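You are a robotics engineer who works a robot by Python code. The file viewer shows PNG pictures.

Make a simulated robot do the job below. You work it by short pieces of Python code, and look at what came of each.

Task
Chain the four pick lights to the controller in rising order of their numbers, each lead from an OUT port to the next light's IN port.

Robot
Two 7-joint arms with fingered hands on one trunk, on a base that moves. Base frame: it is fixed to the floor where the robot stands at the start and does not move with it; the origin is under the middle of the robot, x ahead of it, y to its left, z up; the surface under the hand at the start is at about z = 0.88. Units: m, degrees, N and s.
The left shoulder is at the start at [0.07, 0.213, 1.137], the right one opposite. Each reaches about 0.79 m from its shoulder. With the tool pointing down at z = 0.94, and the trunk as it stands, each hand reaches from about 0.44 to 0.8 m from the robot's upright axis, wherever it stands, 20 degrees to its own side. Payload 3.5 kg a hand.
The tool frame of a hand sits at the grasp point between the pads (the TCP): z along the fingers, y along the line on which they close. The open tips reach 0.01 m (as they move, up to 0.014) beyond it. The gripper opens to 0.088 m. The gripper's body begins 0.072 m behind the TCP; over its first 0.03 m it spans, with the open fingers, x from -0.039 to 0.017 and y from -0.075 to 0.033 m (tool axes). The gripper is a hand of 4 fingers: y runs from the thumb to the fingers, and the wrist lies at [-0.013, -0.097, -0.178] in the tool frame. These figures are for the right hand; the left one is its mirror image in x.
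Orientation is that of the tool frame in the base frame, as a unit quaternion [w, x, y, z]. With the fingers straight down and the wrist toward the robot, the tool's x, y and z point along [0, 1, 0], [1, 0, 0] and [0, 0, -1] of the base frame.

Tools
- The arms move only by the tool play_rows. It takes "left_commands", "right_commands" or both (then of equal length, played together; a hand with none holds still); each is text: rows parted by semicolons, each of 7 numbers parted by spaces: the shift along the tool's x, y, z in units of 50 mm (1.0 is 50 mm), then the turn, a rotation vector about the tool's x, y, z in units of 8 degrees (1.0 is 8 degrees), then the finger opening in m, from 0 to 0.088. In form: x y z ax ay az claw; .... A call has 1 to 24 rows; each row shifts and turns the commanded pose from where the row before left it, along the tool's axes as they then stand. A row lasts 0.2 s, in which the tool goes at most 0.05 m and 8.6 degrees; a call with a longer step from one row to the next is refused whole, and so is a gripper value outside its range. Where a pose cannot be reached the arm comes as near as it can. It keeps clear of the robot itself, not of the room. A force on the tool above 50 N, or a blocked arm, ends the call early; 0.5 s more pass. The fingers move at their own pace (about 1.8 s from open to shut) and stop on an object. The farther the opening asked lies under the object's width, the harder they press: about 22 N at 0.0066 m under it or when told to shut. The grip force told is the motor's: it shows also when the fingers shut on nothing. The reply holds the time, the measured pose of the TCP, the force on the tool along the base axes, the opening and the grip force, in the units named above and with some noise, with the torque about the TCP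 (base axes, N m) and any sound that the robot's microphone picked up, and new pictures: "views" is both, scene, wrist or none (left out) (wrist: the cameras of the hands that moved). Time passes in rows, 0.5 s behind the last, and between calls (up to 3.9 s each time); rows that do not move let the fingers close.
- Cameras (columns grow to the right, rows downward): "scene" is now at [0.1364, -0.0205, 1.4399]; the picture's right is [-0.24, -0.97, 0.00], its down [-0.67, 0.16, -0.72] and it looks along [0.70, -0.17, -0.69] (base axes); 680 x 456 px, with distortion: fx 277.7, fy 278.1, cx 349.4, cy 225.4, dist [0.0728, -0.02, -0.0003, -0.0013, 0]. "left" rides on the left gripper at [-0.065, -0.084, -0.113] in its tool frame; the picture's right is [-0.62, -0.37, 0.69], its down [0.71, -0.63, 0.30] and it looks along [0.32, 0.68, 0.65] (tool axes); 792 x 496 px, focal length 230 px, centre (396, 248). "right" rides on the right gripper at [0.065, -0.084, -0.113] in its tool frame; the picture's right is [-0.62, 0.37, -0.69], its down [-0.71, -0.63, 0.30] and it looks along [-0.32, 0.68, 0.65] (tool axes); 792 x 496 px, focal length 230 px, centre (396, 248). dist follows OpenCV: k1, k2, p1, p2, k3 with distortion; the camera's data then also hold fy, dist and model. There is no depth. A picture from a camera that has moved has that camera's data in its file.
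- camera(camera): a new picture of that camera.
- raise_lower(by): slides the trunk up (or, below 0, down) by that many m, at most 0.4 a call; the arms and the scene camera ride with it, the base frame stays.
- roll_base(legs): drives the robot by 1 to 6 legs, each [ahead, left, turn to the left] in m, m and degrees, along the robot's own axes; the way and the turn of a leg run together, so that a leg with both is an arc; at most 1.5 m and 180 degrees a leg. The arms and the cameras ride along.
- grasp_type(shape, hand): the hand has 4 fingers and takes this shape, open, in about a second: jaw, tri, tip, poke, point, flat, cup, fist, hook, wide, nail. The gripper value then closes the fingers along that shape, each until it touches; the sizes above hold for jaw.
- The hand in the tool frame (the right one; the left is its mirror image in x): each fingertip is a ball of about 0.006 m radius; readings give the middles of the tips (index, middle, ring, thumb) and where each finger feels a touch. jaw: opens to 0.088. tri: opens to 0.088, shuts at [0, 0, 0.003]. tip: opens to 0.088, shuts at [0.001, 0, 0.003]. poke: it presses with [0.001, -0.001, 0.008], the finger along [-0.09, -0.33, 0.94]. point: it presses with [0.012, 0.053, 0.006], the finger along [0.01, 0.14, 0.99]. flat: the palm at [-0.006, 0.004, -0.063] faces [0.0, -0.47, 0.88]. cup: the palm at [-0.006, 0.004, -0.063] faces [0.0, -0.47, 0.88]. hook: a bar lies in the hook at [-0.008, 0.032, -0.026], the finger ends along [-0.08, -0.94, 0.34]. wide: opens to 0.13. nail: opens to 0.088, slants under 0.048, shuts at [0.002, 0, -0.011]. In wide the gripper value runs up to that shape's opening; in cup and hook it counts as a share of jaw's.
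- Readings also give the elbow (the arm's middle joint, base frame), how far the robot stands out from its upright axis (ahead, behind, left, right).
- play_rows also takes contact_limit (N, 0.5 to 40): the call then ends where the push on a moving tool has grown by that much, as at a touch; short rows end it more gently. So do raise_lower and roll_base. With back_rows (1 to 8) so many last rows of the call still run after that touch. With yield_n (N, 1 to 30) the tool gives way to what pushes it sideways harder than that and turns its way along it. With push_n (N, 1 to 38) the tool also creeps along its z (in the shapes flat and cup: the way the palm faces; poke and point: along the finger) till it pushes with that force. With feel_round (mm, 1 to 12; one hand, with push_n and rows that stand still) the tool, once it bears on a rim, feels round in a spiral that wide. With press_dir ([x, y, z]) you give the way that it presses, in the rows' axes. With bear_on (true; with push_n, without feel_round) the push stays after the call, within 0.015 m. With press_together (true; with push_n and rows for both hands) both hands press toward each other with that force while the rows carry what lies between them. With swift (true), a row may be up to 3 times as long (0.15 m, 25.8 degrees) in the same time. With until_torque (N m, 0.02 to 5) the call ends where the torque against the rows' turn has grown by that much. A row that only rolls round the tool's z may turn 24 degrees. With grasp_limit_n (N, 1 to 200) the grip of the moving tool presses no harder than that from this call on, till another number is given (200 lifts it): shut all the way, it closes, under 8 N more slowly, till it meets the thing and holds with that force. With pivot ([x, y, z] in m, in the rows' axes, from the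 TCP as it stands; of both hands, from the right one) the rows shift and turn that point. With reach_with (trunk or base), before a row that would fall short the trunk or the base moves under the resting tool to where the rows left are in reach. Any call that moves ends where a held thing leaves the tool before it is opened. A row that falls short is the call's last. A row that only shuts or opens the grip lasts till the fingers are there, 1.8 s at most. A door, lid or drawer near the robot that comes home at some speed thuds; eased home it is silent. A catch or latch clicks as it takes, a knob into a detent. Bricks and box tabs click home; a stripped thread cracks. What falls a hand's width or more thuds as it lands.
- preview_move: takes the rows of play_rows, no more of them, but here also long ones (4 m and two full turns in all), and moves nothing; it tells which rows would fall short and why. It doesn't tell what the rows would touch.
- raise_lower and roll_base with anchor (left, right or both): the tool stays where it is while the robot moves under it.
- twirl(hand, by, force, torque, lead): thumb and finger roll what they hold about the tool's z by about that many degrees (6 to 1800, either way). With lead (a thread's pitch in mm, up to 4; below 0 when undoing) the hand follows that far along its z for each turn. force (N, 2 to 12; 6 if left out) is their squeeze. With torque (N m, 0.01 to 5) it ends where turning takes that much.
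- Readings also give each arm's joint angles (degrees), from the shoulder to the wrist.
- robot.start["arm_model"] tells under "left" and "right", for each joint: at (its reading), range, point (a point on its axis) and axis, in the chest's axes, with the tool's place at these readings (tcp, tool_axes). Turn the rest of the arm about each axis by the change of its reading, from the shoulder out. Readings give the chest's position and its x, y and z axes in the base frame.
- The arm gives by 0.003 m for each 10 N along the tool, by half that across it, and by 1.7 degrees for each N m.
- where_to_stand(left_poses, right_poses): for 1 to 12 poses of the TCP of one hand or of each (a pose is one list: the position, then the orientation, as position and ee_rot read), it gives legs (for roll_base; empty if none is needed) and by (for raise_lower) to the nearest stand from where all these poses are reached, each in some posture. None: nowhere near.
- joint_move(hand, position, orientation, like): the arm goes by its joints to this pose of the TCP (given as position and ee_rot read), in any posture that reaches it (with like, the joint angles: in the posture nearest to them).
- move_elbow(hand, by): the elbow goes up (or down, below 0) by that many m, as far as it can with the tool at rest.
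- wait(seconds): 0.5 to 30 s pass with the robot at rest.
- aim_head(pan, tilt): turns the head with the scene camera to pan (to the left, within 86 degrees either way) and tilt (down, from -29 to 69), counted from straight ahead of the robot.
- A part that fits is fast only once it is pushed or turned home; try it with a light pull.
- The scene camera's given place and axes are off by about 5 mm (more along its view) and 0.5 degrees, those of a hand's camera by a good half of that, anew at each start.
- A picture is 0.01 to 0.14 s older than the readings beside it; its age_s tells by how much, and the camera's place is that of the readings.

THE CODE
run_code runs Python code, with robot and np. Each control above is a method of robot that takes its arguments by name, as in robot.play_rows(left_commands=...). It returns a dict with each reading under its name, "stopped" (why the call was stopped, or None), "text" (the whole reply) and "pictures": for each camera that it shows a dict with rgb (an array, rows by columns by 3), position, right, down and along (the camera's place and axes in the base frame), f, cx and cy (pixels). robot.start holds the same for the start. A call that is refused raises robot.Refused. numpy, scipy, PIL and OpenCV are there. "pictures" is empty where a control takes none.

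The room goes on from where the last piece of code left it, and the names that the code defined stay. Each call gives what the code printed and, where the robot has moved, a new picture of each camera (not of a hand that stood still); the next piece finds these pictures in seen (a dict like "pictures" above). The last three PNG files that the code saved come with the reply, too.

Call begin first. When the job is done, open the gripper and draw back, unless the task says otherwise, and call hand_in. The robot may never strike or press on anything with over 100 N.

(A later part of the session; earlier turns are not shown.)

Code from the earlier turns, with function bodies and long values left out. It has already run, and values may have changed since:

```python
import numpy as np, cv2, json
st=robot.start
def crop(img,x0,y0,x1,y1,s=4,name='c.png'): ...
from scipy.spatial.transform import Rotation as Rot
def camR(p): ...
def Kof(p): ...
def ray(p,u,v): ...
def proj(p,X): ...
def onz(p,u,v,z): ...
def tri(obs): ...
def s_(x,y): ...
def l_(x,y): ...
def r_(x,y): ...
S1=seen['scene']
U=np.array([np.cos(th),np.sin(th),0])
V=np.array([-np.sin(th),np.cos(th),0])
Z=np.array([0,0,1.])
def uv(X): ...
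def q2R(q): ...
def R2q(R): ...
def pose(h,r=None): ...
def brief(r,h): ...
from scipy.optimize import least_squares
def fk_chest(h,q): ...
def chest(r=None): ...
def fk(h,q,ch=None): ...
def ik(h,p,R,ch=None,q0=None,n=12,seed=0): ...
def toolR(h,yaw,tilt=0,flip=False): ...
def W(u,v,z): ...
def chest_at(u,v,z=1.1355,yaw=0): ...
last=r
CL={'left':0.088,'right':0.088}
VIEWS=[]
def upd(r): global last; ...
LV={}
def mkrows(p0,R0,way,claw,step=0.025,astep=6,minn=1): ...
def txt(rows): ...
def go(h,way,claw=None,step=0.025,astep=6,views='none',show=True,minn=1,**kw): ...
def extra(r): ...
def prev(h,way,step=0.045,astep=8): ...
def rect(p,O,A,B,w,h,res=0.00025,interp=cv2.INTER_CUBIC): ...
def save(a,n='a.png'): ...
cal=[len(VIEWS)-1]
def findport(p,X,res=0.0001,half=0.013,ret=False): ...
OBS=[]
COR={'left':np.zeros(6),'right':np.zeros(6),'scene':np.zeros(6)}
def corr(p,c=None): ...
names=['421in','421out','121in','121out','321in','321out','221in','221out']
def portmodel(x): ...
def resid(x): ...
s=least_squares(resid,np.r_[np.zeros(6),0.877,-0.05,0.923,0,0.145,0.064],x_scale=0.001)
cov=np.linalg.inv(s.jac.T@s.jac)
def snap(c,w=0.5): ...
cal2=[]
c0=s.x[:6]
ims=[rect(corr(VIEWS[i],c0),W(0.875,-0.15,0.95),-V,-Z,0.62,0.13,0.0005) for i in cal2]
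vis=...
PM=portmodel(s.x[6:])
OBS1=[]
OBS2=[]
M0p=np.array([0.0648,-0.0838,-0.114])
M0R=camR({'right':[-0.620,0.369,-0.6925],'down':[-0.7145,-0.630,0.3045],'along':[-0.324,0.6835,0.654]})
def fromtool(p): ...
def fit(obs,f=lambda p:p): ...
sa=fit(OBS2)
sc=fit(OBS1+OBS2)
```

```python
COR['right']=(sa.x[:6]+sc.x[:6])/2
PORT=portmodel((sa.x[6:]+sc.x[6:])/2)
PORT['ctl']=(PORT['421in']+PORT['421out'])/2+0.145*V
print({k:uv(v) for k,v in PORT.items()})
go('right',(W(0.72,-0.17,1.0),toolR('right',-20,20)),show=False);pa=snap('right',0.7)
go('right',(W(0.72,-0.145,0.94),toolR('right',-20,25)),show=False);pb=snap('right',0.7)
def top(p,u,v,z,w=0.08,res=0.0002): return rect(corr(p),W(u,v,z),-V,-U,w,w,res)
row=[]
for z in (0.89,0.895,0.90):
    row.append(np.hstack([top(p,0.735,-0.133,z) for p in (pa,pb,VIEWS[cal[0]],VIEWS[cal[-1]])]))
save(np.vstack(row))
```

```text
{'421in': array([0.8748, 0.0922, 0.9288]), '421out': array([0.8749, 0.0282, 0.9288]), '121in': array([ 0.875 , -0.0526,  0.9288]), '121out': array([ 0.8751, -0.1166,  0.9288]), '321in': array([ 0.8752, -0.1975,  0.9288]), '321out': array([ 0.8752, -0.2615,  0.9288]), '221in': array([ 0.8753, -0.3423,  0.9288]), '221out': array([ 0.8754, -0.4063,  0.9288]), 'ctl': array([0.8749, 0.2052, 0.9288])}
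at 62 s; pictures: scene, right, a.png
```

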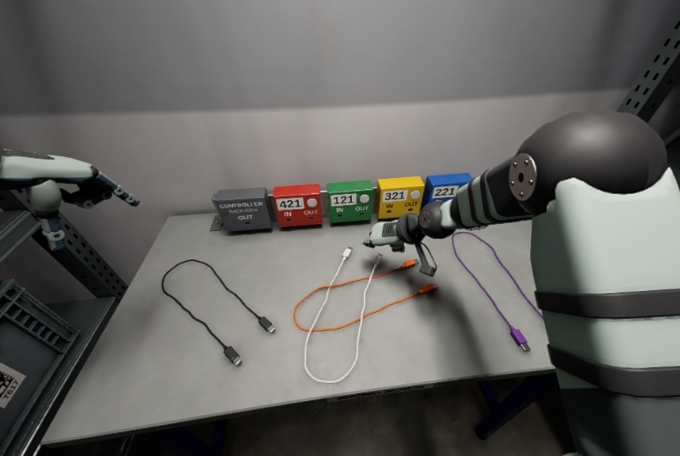

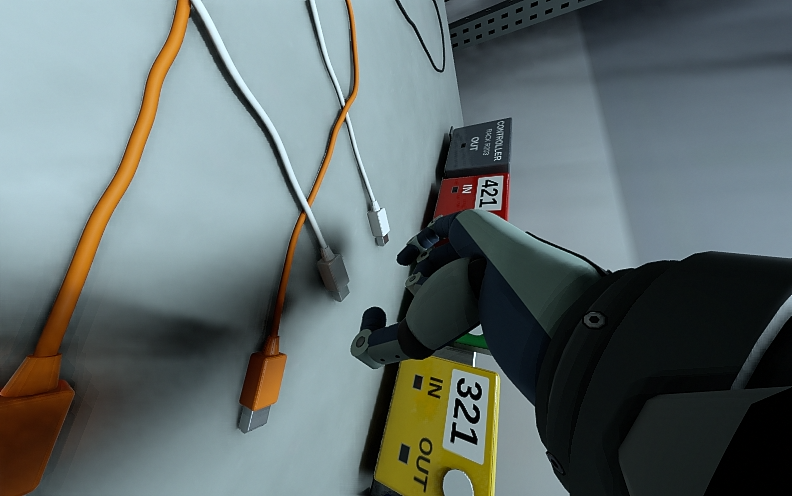

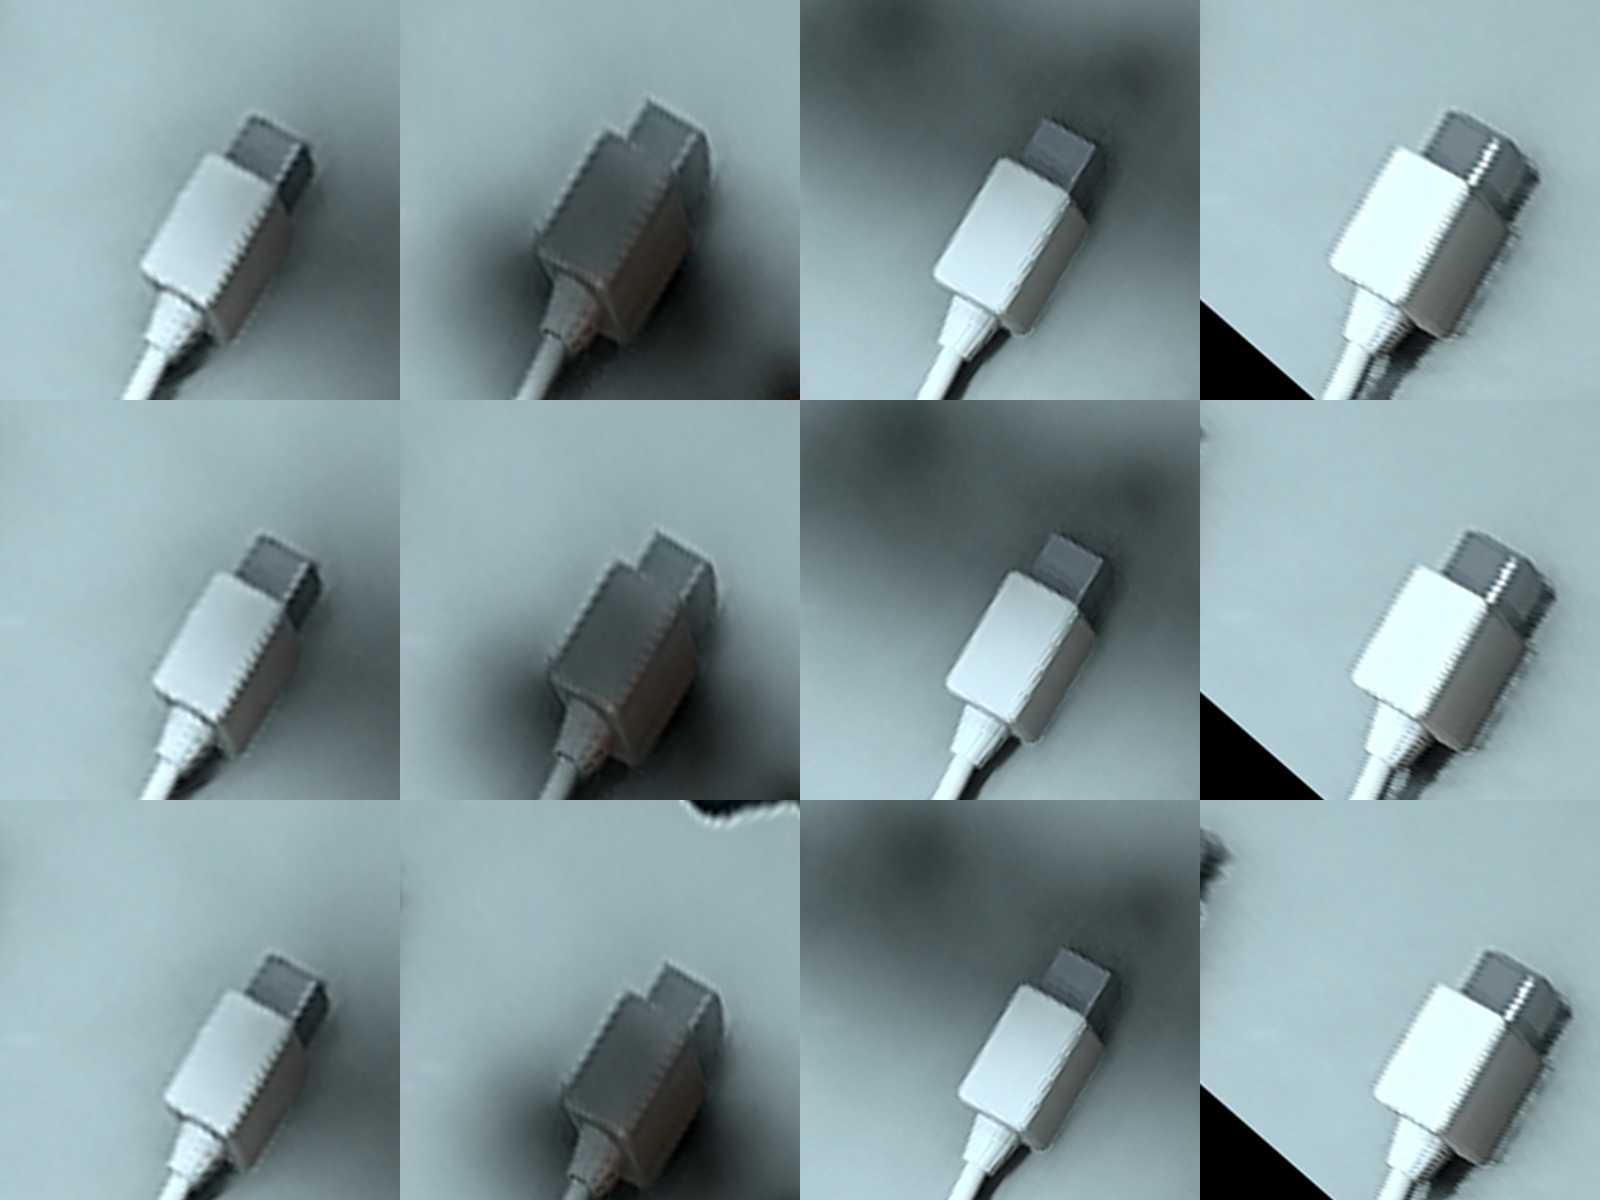

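```python
def vcam(p,X,size=400,fov=0.08,up=Z):
    """virtual camera at p's centre looking at X, field of view fov metres at X"""
    o=np.array(p['position']);a=X-o;d=np.linalg.norm(a);a=a/d
    r=np.cross(a,up);r/=np.linalg.norm(r);dn=np.cross(a,r)
    q={'position':o,'right':r,'down':dn,'along':a,'f':d*size/fov,'cx':(size-1)/2,'cy':(size-1)/2}
    q['rgb']=rect(p,X,r,dn,fov,fov,fov/size);q['sc']=q['f']/p['f'];return q
DIM=dict(L=0.026,Wd=0.016,H=0.012,nl=0.012,nw=0.0118,nh=0.0078)
def boxedges(c,hs):
    E=[]
    for ax in range(3):
        a,b=[i for i in range(3) if i!=ax]
        for sa_ in (-1,1):
            for sb_ in (-1,1):
                p0=np.array(c,float);p0[a]+=sa_*hs[a];p0[b]+=sb_*hs[b];p1=p0.copy();p0[ax]-=hs[ax];p1[ax]+=hs[ax]
                n1=np.zeros(3);n1[a]=sa_;n2=np.zeros(3);n2[b]=sb_
                E.append((p0,p1,n1,n2))
    return E
def boxes(D): return [((0,0,0),(D['L']/2,D['Wd']/2,D['H']/2)),((D['L']/2+D['nl']/2,0,0),(D['nl']/2,D['nw']/2,D['nh']/2))]
def hidden(x,o,c,hs):
    d=o-x;c=np.array(c);hs=np.array(hs)-1e-4
    with np.errstate(divide='ignore',invalid='ignore'):
        t1=(c-hs-x)/d;t2=(c+hs-x)/d
    tn=np.minimum(t1,t2).max();tf=np.maximum(t1,t2).min()
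    return tf>max(tn,0)
def samples(p,P,R,D,n=8,lo=0.15):
    o=R.T@(np.array(p['position'])-P);out=[];B=boxes(D)
    for bi,(c,hs) in enumerate(B):
        for ei,(p0,p1,n1,n2) in enumerate(boxedges(c,hs)):
            m=(p0+p1)/2;v1=(o-m)@n1>0;v2=(o-m)@n2>0
            if not(v1 or v2): continue
            if bi==1 and (n1[0]<0 or n2[0]<0): continue
            for t in np.linspace(lo,1-lo,n):
                x=p0+(p1-p0)*t
                if not hidden(x,o,*B[1-bi]): out.append((bi,ei,t,v1!=v2))
    return out
def spts(sm,P,R,D):
    EE=[boxedges(*b) for b in boxes(D)]
    X=np.array([EE[b][e][0]+(EE[b][e][1]-EE[b][e][0])*t for b,e,t,_ in sm]);T=np.array([EE[b][e][1]-EE[b][e][0] for b,e,t,_ in sm])
    return P+X@R.T,T@R.T
def draw(q,P,R,D=None,col=(255,0,255)):
    D=D or DIM;im=q['rgb'].copy()
    X,_=spts(samples(q,P,R,D,n=14,lo=0),P,R,D)
    for x,y in proj(q,X): cv2.circle(im,(int(round(x)),int(round(y))),1,col,-1)
    return im
def plugR(yaw,pitch=0,roll=0):
    return Rot.from_euler('ZYX',[yaw-7,-pitch,roll],degrees=True).as_matrix()
def plugang(R):
    a=Rot.from_matrix(R).as_euler('ZYX',degrees=True);return np.array([(a[0]+7+180)%360-180,-a[1],a[2]])
def fitplug(qs,P,R,D=None,free=(1,1,1,1,1,1),dims=(),rng=(0.002,0.0012,0.0008,0.0006),prior=(0.003,6),masks=None,shift=False):
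    D=dict(D or DIM);P=P.copy();R=R.copy();P0_,R0_=P.copy(),R.copy();fr=np.array(free,bool)
    G=[cv2.GaussianBlur(np.sqrt(q['rgb'].astype(np.float32)+4),(0,0),max(1,q['sc']*0.4)) for q in qs]
    for rr in rng:
        data=[]
        for qi,(q,g) in enumerate(zip(qs,G)):
            sm=samples(q,P,R,D);X,T=spts(sm,P,R,D);a=proj(q,X);t=proj(q,X+T*0.01)-a;t/=np.linalg.norm(t,axis=1)[:,None];n=np.c_[-t[:,1],t[:,0]]
            k=int(rr*q['f']/np.linalg.norm(P-q['position']))+2;ss=np.arange(-k,k+1)
            pr=0
            for tt in (-4,0,4):
                pp=a[:,None]+n[:,None]*ss[None,:,None]+t[:,None]*tt
                pr=pr+cv2.remap(g,pp[...,0].astype(np.float32),pp[...,1].astype(np.float32),cv2.INTER_LINEAR)/3
            gr=np.linalg.norm(np.gradient(pr,axis=1),axis=2);gw=gr*np.exp(-0.5*(ss/k)**2)
            j=gw.argmax(1);w=np.minimum(gr[np.arange(len(j)),j]*q['sc']/0.8,1)*((j>0)&(j<2*k))*np.array([1 if s_[3] else 0.6 for s_ in sm])
            if masks is not None and masks[qi] is not None:
                ai=np.clip(a.round().astype(int),0,q['rgb'].shape[0]-1);w=w*(~masks[qi][ai[:,1],ai[:,0]])
            data.append((q,sm,a+n*ss[j][:,None],n,w))
        def unpack(x):
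            y=np.zeros(6);y[fr]=x[:fr.sum()];D2=dict(D)
            for i,k_ in enumerate(dims): D2[k_]=D[k_]+x[fr.sum()+i]
            return P+y[:3],Rot.from_rotvec(y[3:]*50).as_matrix()@R,D2
        def f(x):
            P2,R2,D2=unpack(x);r=[]
            for qi,(q,sm,tg,n,w) in enumerate(data):
                X,_=spts(sm,P2,R2,D2);e=proj(q,X)-tg
                if shift:
                    sh=x[fr.sum()+len(dims)+2*qi:][:2];e=e+sh*q['f']/np.linalg.norm(P-q['position']);r.append(sh/0.0002)
                r.append((e*n).sum(1)*w/q['sc']/0.7)
            r.append((P2-P0_)/prior[0]);r.append(np.degrees(Rot.from_matrix(R2@R0_.T).as_rotvec())/prior[1])
            return np.concatenate(r)
        s_=least_squares(f,np.zeros(fr.sum()+len(dims)+(2*len(qs) if shift else 0)),x_scale=0.001,loss='soft_l1',diff_step=None,max_nfev=15)
        P,R,D=unpack(s_.x)
    return P,R,D
Pw=W(0.7235,-0.139,0.892);Rw=plugR(-31)
vs=[pa,pb,VIEWS[cal[0]],VIEWS[cal[-1]],VIEWS[cal2[-1]],VIEWS[cal[3]]]
qs=[vcam(corr(p),Pw+Rw[:,0]*0.004,400,0.06) for p in vs]
a0=np.hstack([draw(q,Pw,Rw) for q in qs[:4]])
Pw,Rw,D1=fitplug(qs,Pw,Rw,free=(1,1,1,0,0,1),rng=(0.003,0.002,0.0015),shift=True)
Pw,Rw,D1=fitplug(qs,Pw,Rw,free=(1,1,1,0,0,1),dims=('L','Wd','H','nl','nw','nh'),shift=True)
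print(uv(Pw),plugang(Rw),D1)
t=[draw(q,Pw,Rw,D1) for q in qs]
save(np.vstack([a0,np.hstack(t[:4]),np.hstack(t[4:]+t[4:])]))
```

```text
[ 0.726  -0.1363  0.8884] [-29.8652  -0.       0.    ] {'L': np.float64(0.026681922585522648), 'Wd': np.float64(0.015571856641807262), 'H': np.float64(0.014327488395660167), 'nl': np.float64(0.0124054569605774), 'nw': np.float64(0.011988909394089272), 'nh': np.float64(0.007909238071348489)}
at 62 s; pictures: a.png
```

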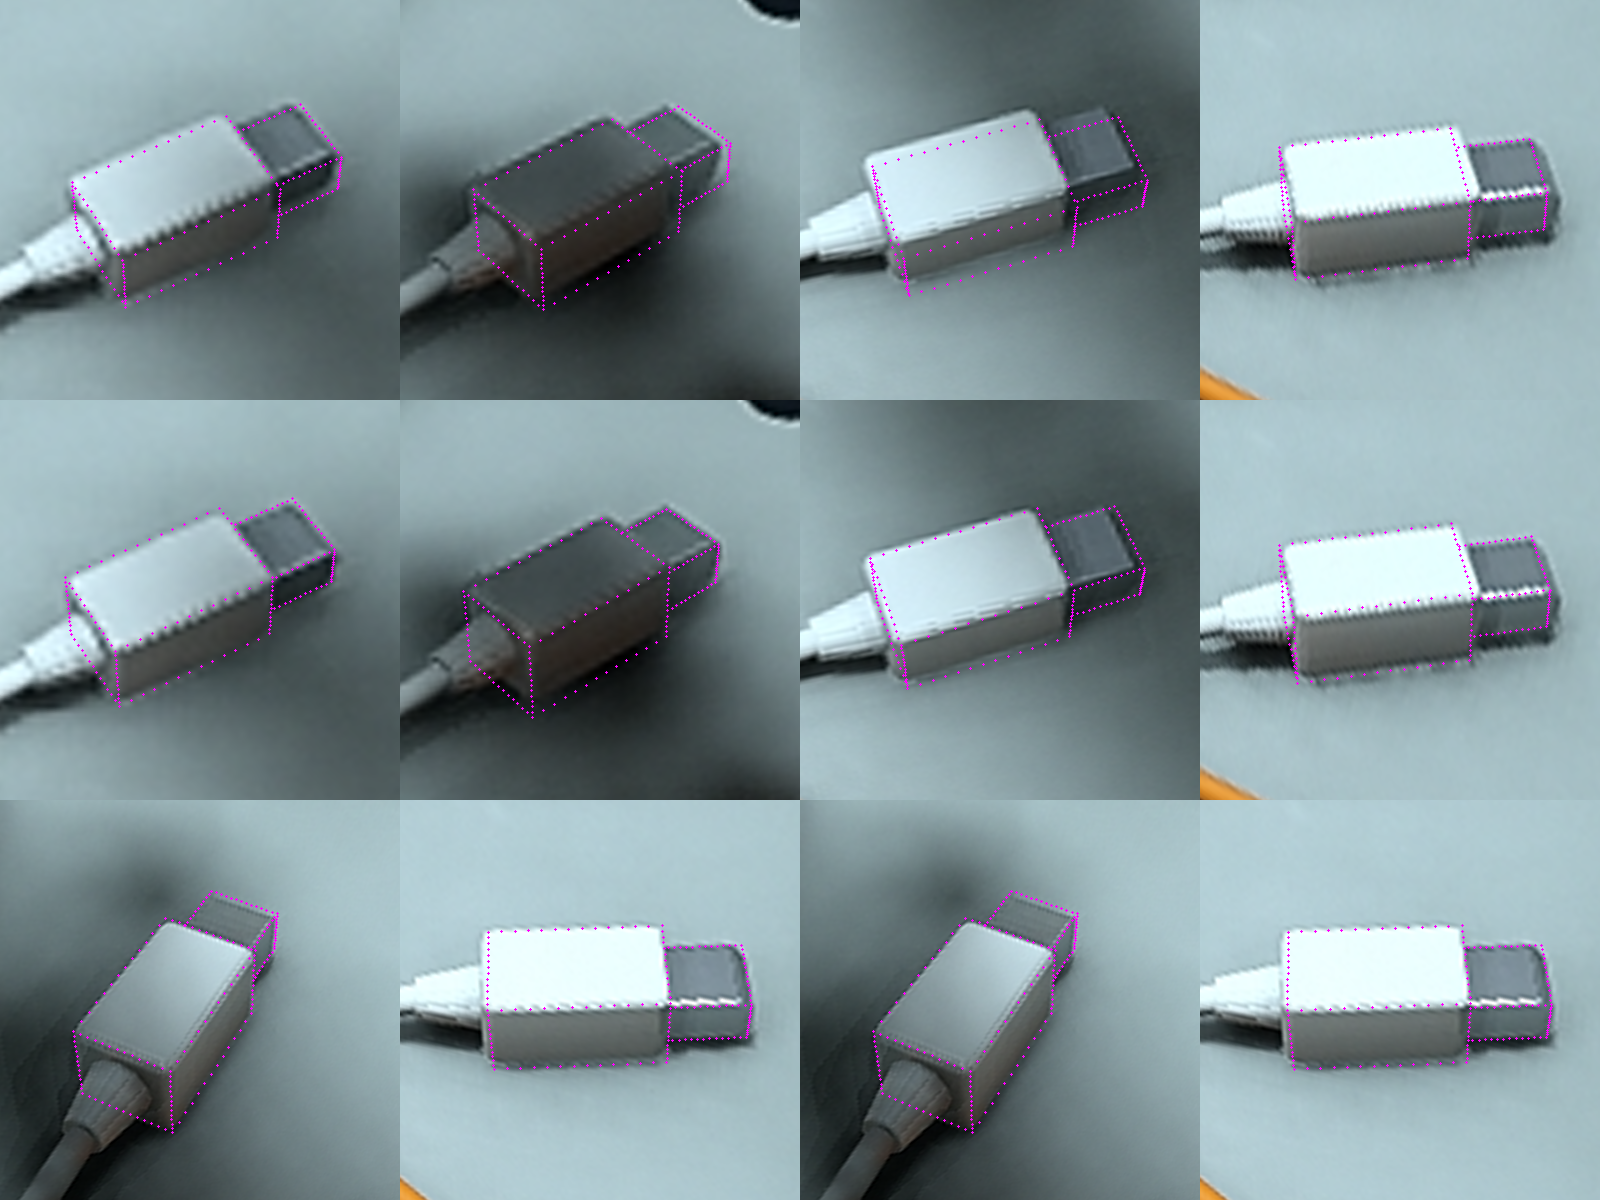

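```python
DIM=dict(L=0.0268,Wd=0.0158,H=0.0138,nl=0.0122,nw=0.012,nh=0.008)
go('right',(W(0.72,-0.145,1.0),toolR('right',-20,25)),show=False)
def topmap(p,z=0.885,name='a.png',u0=0.67,v0=-0.1,w=1.1,h=0.56,res=0.00075):
    im=rect(corr(p),W(u0,v0,z),-V,-U,w,h,res).copy();H,Wd=im.shape[:2]
    for u in np.arange(0.3,1.0,0.1):
        y=int((H-1)/2-(u-u0)/res);cv2.line(im,(0,y),(Wd,y),(0,255,255),1) if False else None;cv2.putText(im,'%.1f'%u,(0,y+4),0,0.45,(255,255,0),1)
        for v in np.arange(-0.7,0.6,0.1):
            x=int((Wd-1)/2-(v-v0)/res);cv2.drawMarker(im,(x,y),(0,255,255),0,7,1)
    for v in np.arange(-0.7,0.6,0.1): cv2.putText(im,'%.1f'%v,(int((Wd-1)/2-(v-v0)/res)-14,H-5),0,0.45,(255,255,0),1)
    if name: save(im,name)
    return im
S2=[p for p in VIEWS if p['cam']=='scene']
print(len(S2))
S1['cam']='scene'
topmap(S1)
```

```text
0
at 63 s; pictures: scene, right, a.png
```

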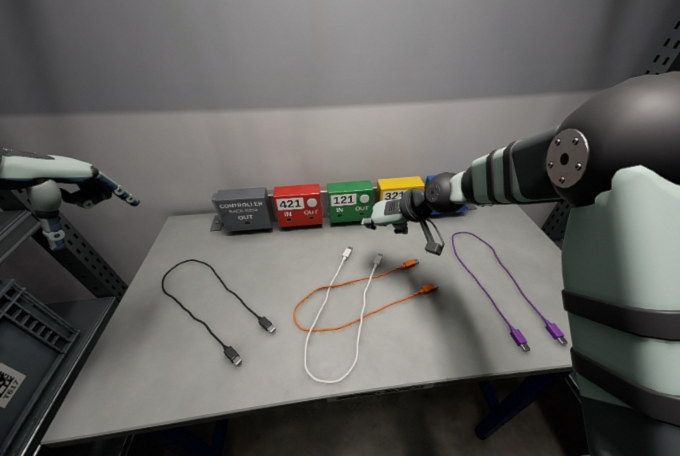

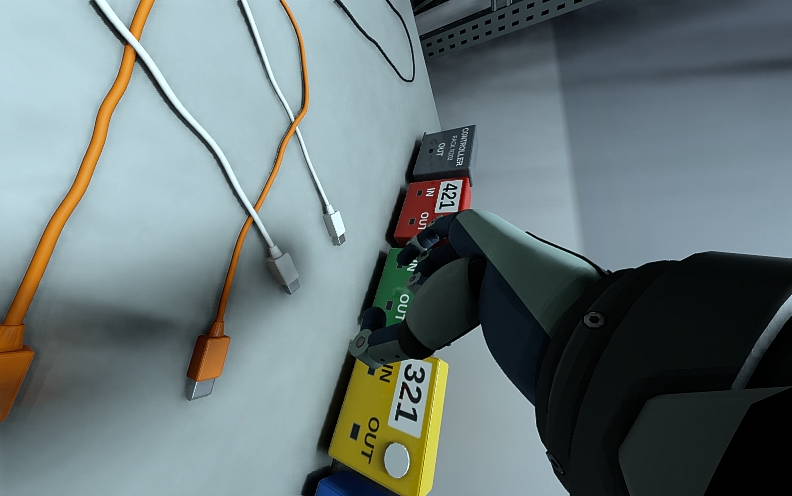

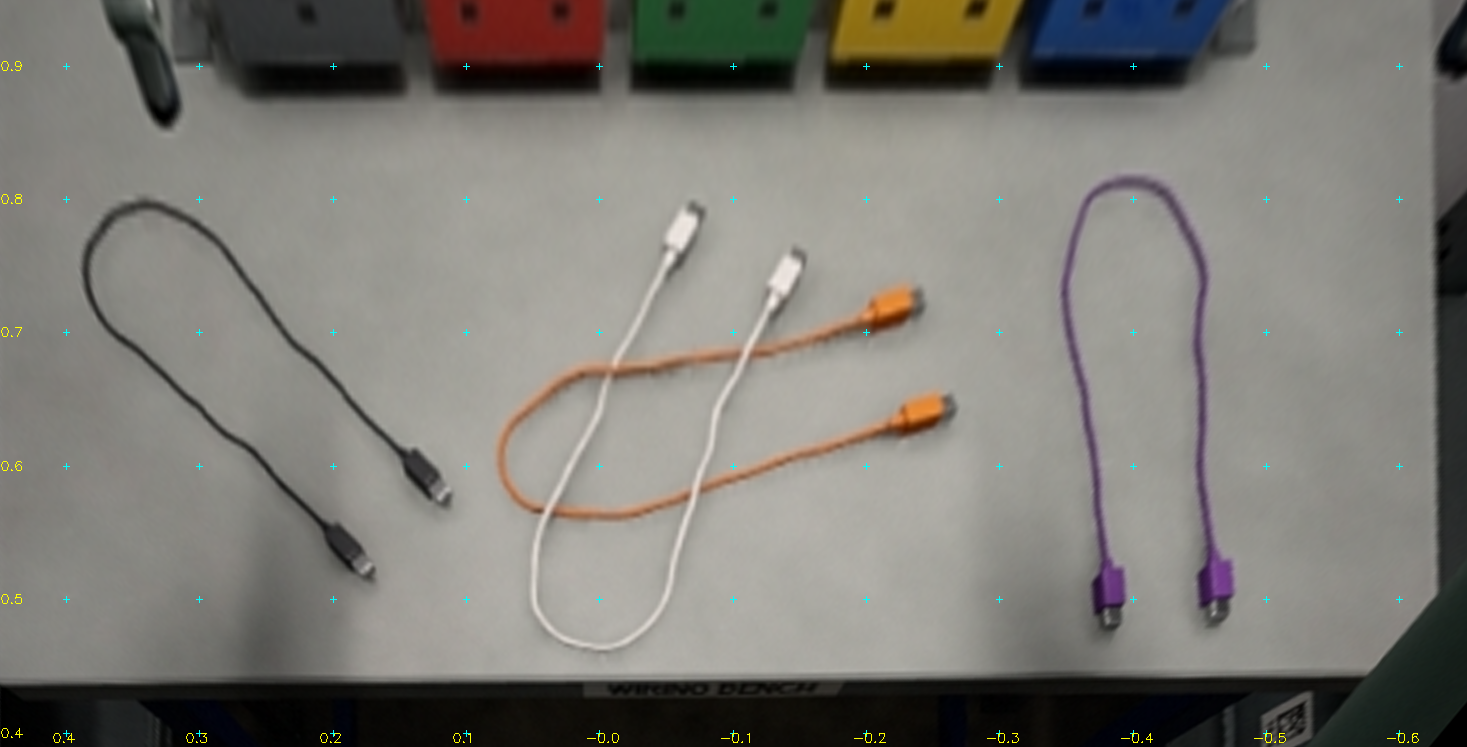

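```python
def grip(h,g,n=1,**kw):
    CL[h]=g
    r=upd(robot.play_rows(**{h+'_commands':txt([[0,0,0,0,0,0,g]]*n)},views='none',**kw));return r
t=[]
for shp in ('nail','tip'):
    upd(robot.grasp_type(shape=shp,hand='right'))
    for g in (0.045,0.03,0.016):
        r=grip('right',g,2);print(shp,g,r['right_finger_gap'],r['right_fingertips'])
        p=snap('right',0)
        q=vcam(corr(p),p['tp'],500,0.12);im=q['rgb'].copy()
        for ft in r['right_fingertips']:
            x,y=proj(q,p['tp']+p['tR']@np.array(ft));cv2.circle(im,(int(x),int(y)),int(0.006*q['f']/np.linalg.norm(p['tp']+p['tR']@np.array(ft)-q['position'])),(255,0,255),1)
        t.append(im)
save(np.vstack([np.hstack(t[:3]),np.hstack(t[3:])]))
```

```text
nail 0.045 0.0435 [[0.0012, 0.0279, -0.01], [-0.0072, -0.0027, -0.0397], [-0.0205, -0.0057, -0.0469], [0.0, -0.0287, -0.0111]]
nail 0.03 0.0303 [[0.0012, 0.0204, -0.0105], [-0.0072, -0.0027, -0.0397], [-0.0205, -0.0057, -0.0469], [0.0009, -0.0219, -0.0115]]
nail 0.016 0.0158 [[0.0012, 0.0129, -0.0105], [-0.0072, -0.0027, -0.0397], [-0.0205, -0.0057, -0.0469], [0.0021, -0.0145, -0.0116]]
tip 0.045 0.0448 [[0.0011, 0.0276, 0.0038], [-0.0072, -0.0027, -0.0397], [-0.0206, -0.0064, -0.0468], [0.0002, -0.0289, 0.0027]]
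tip 0.03 0.027 [[0.001, 0.0212, 0.0039], [-0.0066, -0.0027, -0.0388], [-0.0206, -0.0064, -0.0468], [-0.0003, -0.0207, 0.0033]]
tip 0.016 0.0128 [[-0.0002, 0.0127, 0.0026], [-0.0066, -0.0027, -0.0388], [-0.0206, -0.0064, -0.0468], [0.0011, -0.0141, 0.0028]]
at 73 s; pictures: scene, right, a.png
```

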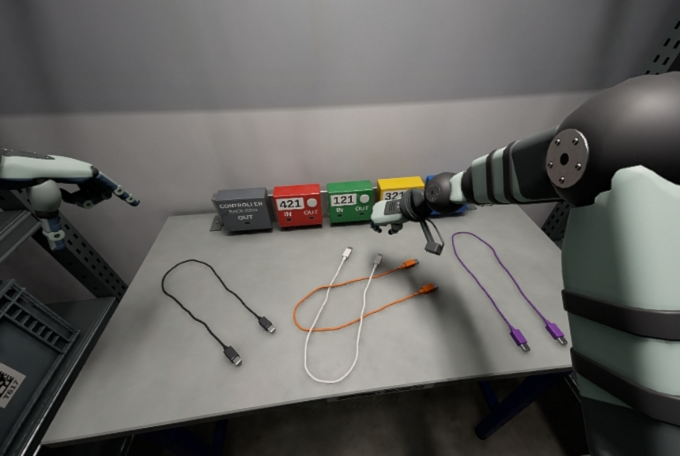

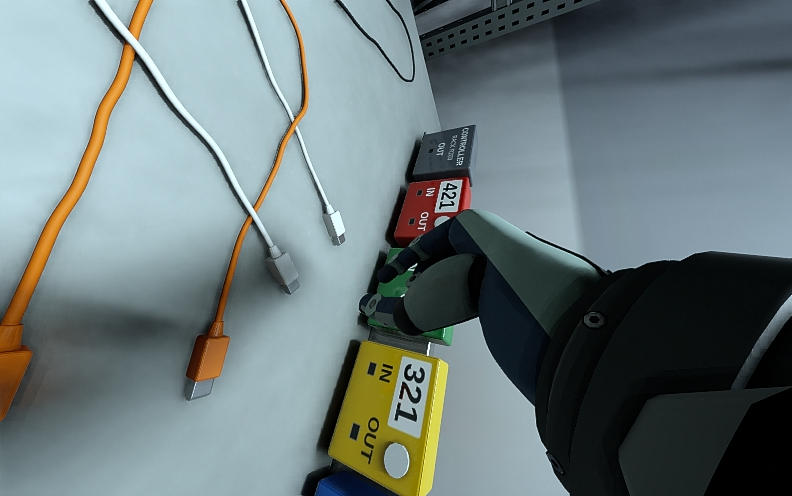

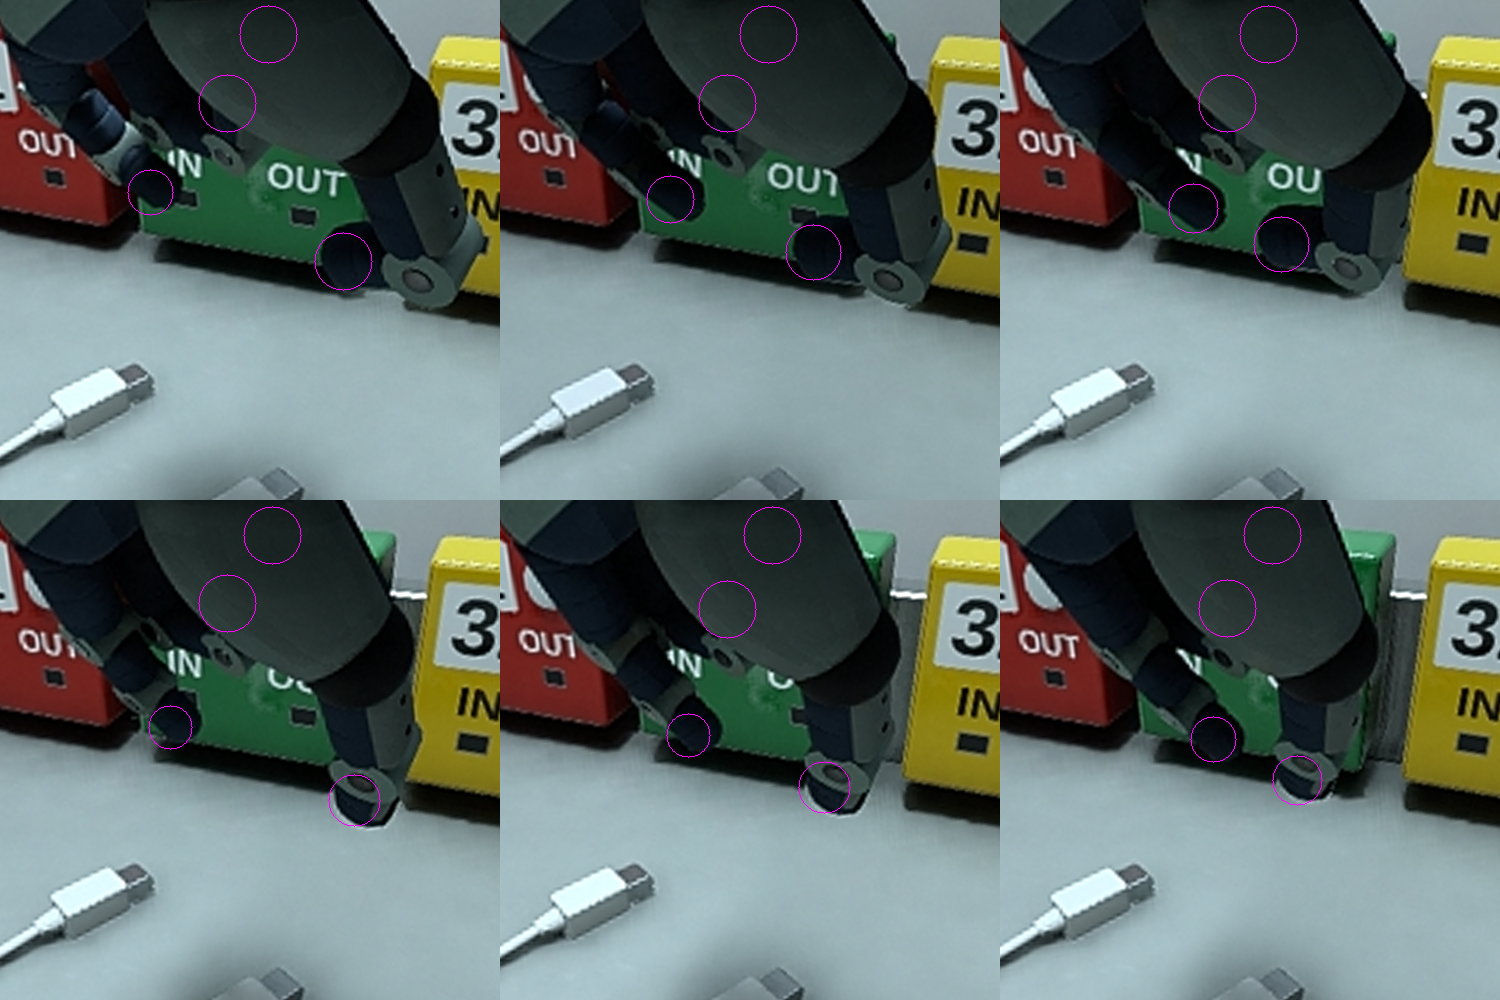

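```python
PIN=np.array([0.0005,-0.0007,0.003])
def pickpose(P,yaw,tilt=30,back=0.004,dz=0,h='right'):
    R=toolR(h,yaw,tilt);a=np.radians(yaw);d=np.cos(a)*U+np.sin(a)*V
    pin=PIN*(1 if h=='right' else np.array([-1,1,1]))
    return P-back*d+dz*Z-R@pin,R
def tips(h='right',r=None):
    r=r or last;p,R=pose(h,r);return p+np.array(r[h+'_fingertips'])@R.T
def locate(p,P,yaw,z=0.8886,rng=(0.004,0.003,0.002,0.0012,0.0008),fov=0.07):
    P=P.copy();P[2]=z;R=plugR(yaw)
    ps=p if isinstance(p,list) else [p]
    qs=[vcam(corr(x),P+R[:,0]*0.004,400,fov) for x in ps]
    P,R,_=fitplug(qs,P,R,free=(1,1,0,0,0,1),rng=rng,prior=(0.01,15))
    print('plug',uv(P),plugang(R));return P,R,np.hstack([draw(q,P,R) for q in qs])
grip('right',0.036)
go('right',pickpose(Pw,-30,30,dz=0.03));p=snap('right')
Pw,Rw,im=locate(p,Pw,-30);save(im)
print(uv(tips()))
```

```text
right uv [ 0.7243 -0.1339  0.9207] F(uv) [-0.9  0.1  0.1] T [0.0, 0.0, 0.01] gap 0.0339 gf 0.0 stop None t 75.8
   err mm [ 2.3976 -0.7552 -0.5265] deg [-0.29 -0.08  0.12] q [133.6, -6.2, -4.3, 103.4, -23.6, 14.0, -62.2]
   >> right joints allow a turn about the tool's z of: [130.0, -180.0]
plug [ 0.7265 -0.1362  0.8886] [-30.1423  -0.       0.    ]
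[[ 0.7383 -0.113   0.9169]
 [ 0.711  -0.1293  0.9578]
 [ 0.7162 -0.1365  0.9717]
 [ 0.7128 -0.1562  0.9179]]
at 76 s; pictures: scene, right, a.png
```

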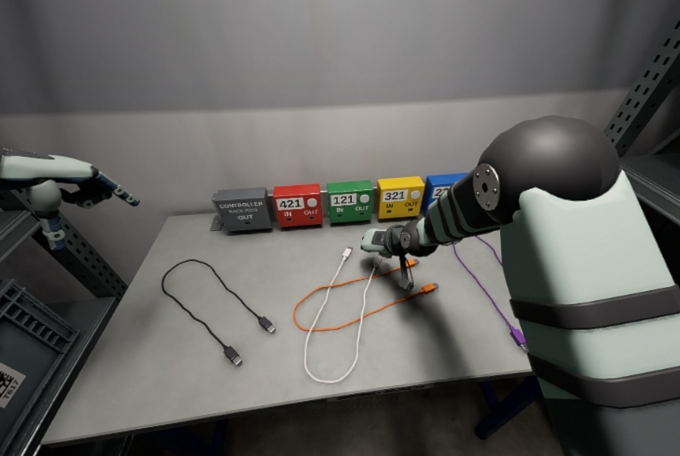

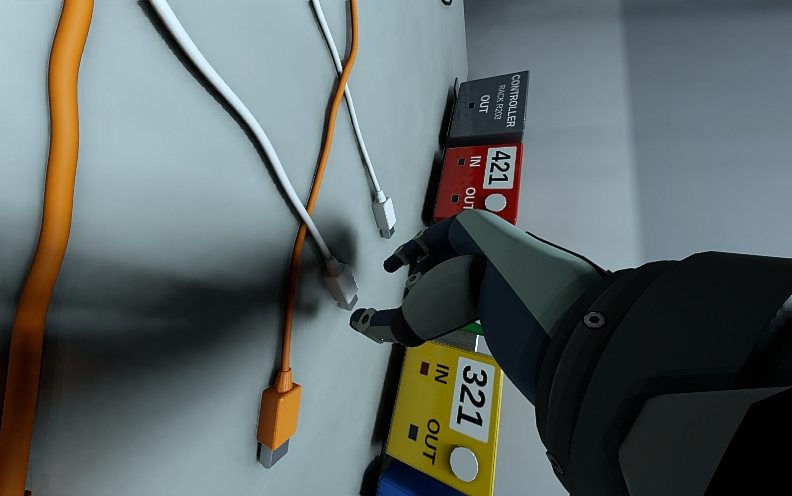

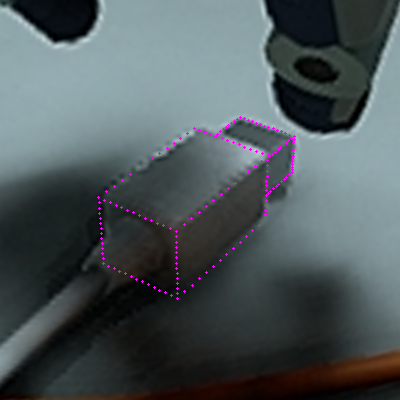

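```python
go('right',pickpose(Pw,-30,30,dz=0.012))
r=go('right',pickpose(Pw,-30,30,dz=-0.006),step=0.002,contact_limit=2.5)
print(uv(tips()));print(r['text'])
```

```text
right uv [ 0.7203 -0.1316  0.9036] F(uv) [-0.1  0.7 -0.1] T [0.03, 0.0, -0.02] gap 0.0339 gf 0.0 stop None t 77.1
   err mm [-2.1053  1.4818  0.1519] deg [ 0.11 -0.1  -0.02] q [131.1, -6.0, -4.2, 103.5, -23.8, 16.6, -63.0]
   >> right joints allow a turn about the tool's z of: [130.0, -140.0]
right uv [ 0.7224 -0.1332  0.891 ] F(uv) [ 0.9 -1.2  1.7] T [-0.02, 0.0, 0.02] gap 0.0348 gf 0.1 stop stopped in row 10 (right hand): the force on the tool changed by as much as was asked; the commanded pose now lies on the row's line, as far along as the tool got t 79.5
   err mm [-0.0001 -0.0732  5.5519] deg [ 0.11 -0.1  -0.02] q [128.6, -5.9, -4.3, 102.3, -23.8, 17.7, -63.5]
   >> right_touch: [[0.0029, 0.026, 0.0104], -, -, [0.0034, -0.0282, 0.01]]
   >> right joints allow a turn about the tool's z of: [130.0, -180.0]
   >> stopped in row 10 (right hand): the force on the tool changed by as much as was asked; the commanded pose now lies on the row's line, as far along as the tool got
[[ 0.7352 -0.1135  0.8882]
 [ 0.7092 -0.1287  0.9279]
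 [ 0.7143 -0.136   0.9418]
 [ 0.7108 -0.1553  0.8879]]
clock: 79.5
left_position: [0.6328, 0.2261, 1.1813]
left_ee_rot: [0.002, 0.896, 0.445, -0.002]
left_ft_force: [0.7, 0.6, 0.2]
left_ft_torque: [0.0, 0.0, 0.02]
left_finger_gap: 0.0879
left_grasp_force: 0.0
left_shape: tip
left_fingertips: [[0.0006, 0.0489, 0.0022], [0.0063, -0.0034, -0.0386], [0.0208, -0.0068, -0.0459], [0.0007, -0.0502, 0.0011]]
left_joint angles: [162.2, 54.3, 48.5, 95.5, 67.4, -34.8, -74.1]
left_elbow: [0.3271, 0.4029, 1.3107]
right_position: [0.7008, -0.2202, 0.891]
right_ee_rot: [0.246, 0.307, 0.916, -0.081]
right_ft_force: [0.7, -1.3, 1.7]
right_ft_torque: [-0.02, 0.0, 0.02]
right_finger_gap: 0.0348
right_grasp_force: 0.1
right_shape: tip
right_fingertips: [[0.0004, 0.0234, 0.0031], [-0.0066, -0.0027, -0.0388], [-0.0206, -0.0064, -0.0468], [0.0006, -0.025, 0.0032]]
right_touch: [[0.0029, 0.026, 0.0104], -, -, [0.0034, -0.0282, 0.01]]
right_joint angles: [128.6, -5.9, -4.3, 102.3, -23.8, 17.7, -63.5]
right_elbow: [0.4224, -0.2384, 1.2991]
right joints allow a turn about the tool's z of: [130.0, -180.0]
trunk travel left (down, up): [-0.7, 0.14]
robot x, y, heading: [0.131, -0.0144, -6.9]
stands out: [0.619, 0.265, 0.517, 0.27]
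chest position: [0.1344, -0.0154, 1.137]
chest axes: [[0.9927, -0.1208, -0.0028], [0.1208, 0.9927, -0.0011], [0.0029, 0.0008, 1.0]]
head pan, tilt: [-6.9, 42.1]
stopped in row 10 (right hand): the force on the tool changed by as much as was asked; the commanded pose now lies on the row's line, as far along as the tool got
at 80 s; pictures: scene, right
```

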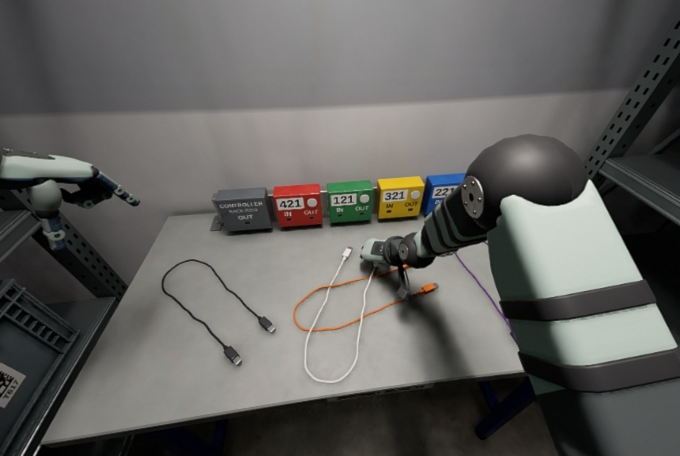

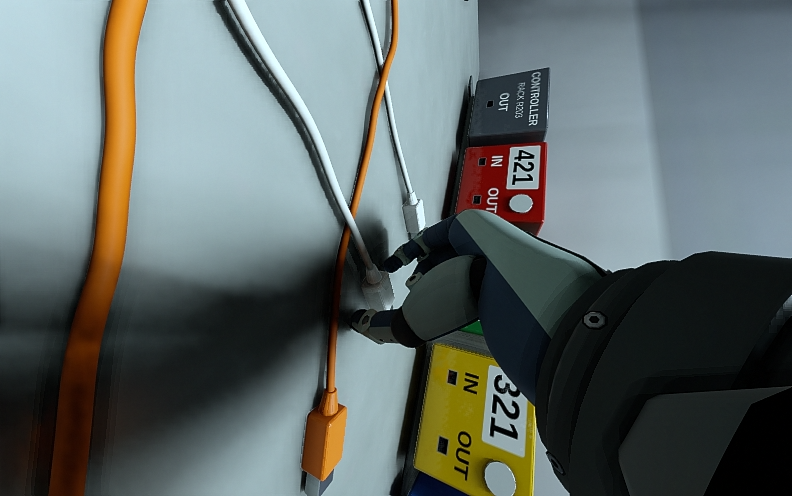

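```python
def rel(h,d,**kw):
    p,R=pose(h);return go(h,(p+W(*d),R),**kw)
rel('right',(0,0,0.0007))
r=grip('right',0.022,1);r=grip('right',0.0,3)
brief(r,'right');extra(r);print(r['right_fingertips'])
p=snap('right')
q=vcam(corr(p),Pw+Rw[:,0]*0.004,600,0.07)
save(np.hstack([q['rgb'],draw(q,Pw,Rw)]))
```

```text
right uv [ 0.7241 -0.1343  0.8898] F(uv) [0.2 0.3 0.9] T [-0.01, 0.02, -0.01] gap 0.0348 gf 0.1 stop None t 80.2
   err mm [ 1.6472 -1.1075 -1.9   ] deg [0.14 0.07 0.02] q [128.7, -5.8, -4.4, 102.2, -23.8, 17.5, -63.5]
   >> right_touch: [-, -, -, [0.0034, -0.0286, 0.0094]]
   >> right joints allow a turn about the tool's z of: [130.0, -180.0]
right uv [ 0.7241 -0.134   0.8898] F(uv) [ 0.7 -0.3  0.7] T [0.0, 0.02, 0.0] gap 0.0102 gf 21.9 stop None t 82.9
   >> left_mean force: [-0.12, 0.06, -0.22]
   >> right_mean force: [0.07, -0.04, 0.09]
   >> right_touch: [[0.0009, 0.008, 0.0029], -, -, [-0.0007, -0.008, 0.002]]
   >> right joints allow a turn about the tool's z of: [130.0, -180.0]
[[0.0008, 0.0107, 0.0029], [-0.0077, -0.0029, -0.0474], [-0.0207, -0.005, -0.0519], [0.0004, -0.011, 0.0013]]
at 83 s; pictures: scene, right, a.png
```

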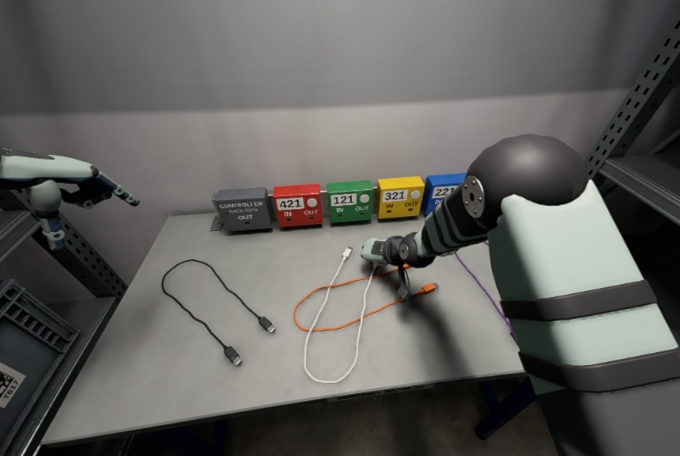

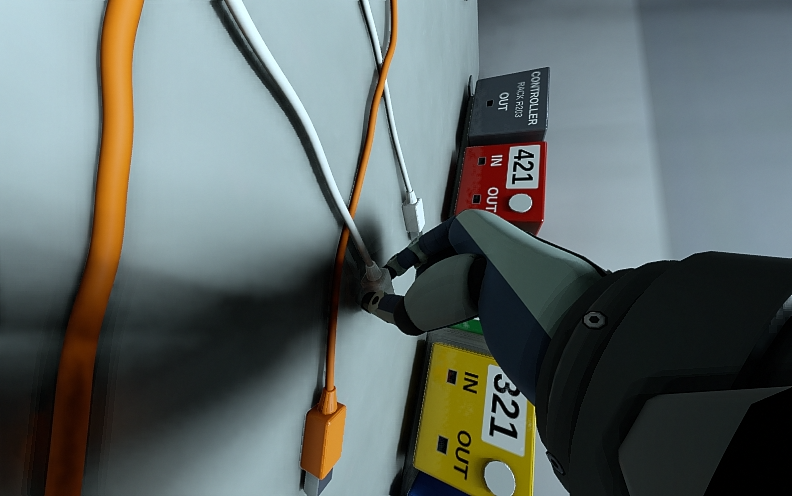

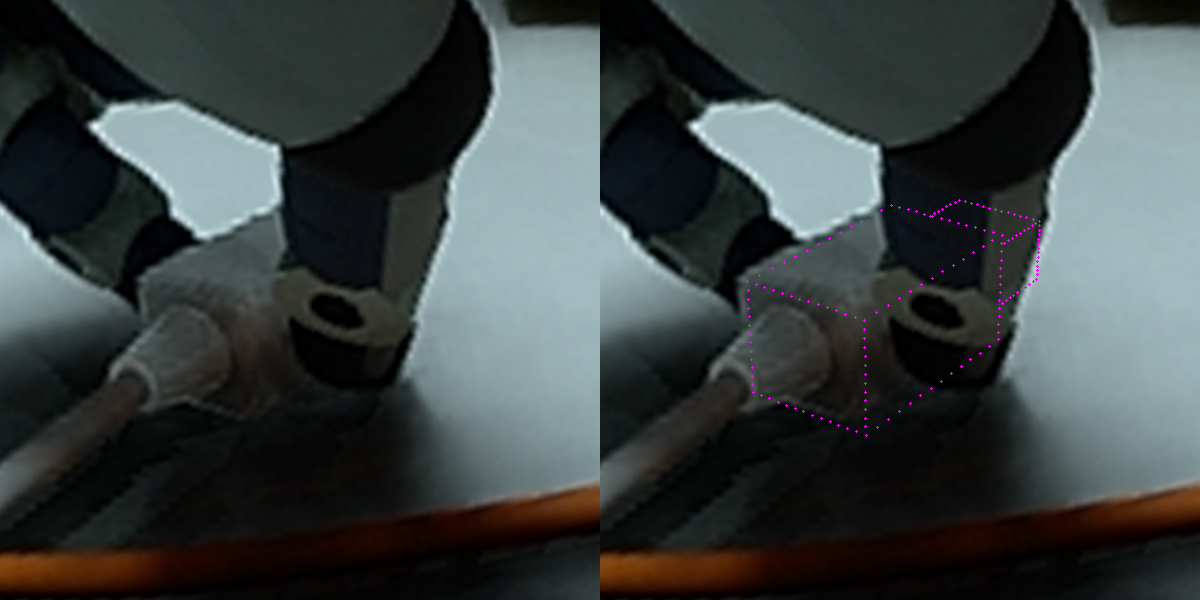

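```python
p,R=pose('right')
HP=R.T@(Pw-p);HR=R.T@Rw   # plug in the hand, first guess
print(HP)
go('right',(p+0.07*Z,R),step=0.008)
print(last.get('right_touch'))
upd(robot.grasp_type(shape='fist',hand='left'))
r=upd(robot.roll_base(legs=[[0.0,-0.15,0]]));brief(r,'right');extra(r);print(r['robot x, y, heading'],uv(np.array(r['chest position'])))
topmap(LV['scene'])
```

```text
[-0.0021 -0.0007  0.0026]
right uv [ 0.7236 -0.1358  0.9611] F(uv) [ 0.4  0.  -0.3] T [0.01, 0.02, 0.02] gap 0.0102 gf 21.6 stop None t 85.6
   err mm [-0.4876 -1.7726  1.3   ] deg [-0.04 -0.1   0.01] q [139.6, -6.0, -4.5, 104.5, -24.3, 9.4, -60.8]
   >> right_touch: [[0.001, 0.0085, 0.0027], -, -, [-0.0004, -0.0076, 0.002]]
   >> right joints allow a turn about the tool's z of: [50.0, -160.0]
[[0.001, 0.0085, 0.0027], None, None, [-0.0004, -0.0076, 0.002]]
right uv [ 0.7224 -0.2849  0.9603] F(uv) [ 0.1  0.4 -0.6] T [0.02, 0.01, 0.01] gap 0.0102 gf 22.2 stop None t 89.3
   >> right_touch: [[0.0011, 0.008, 0.0025], -, -, [0.0009, -0.0086, 0.0016]]
[0.1131, -0.1645, -6.7] [ 0.135 -0.149  1.136]
at 90 s; pictures: scene, right, left, a.png
```

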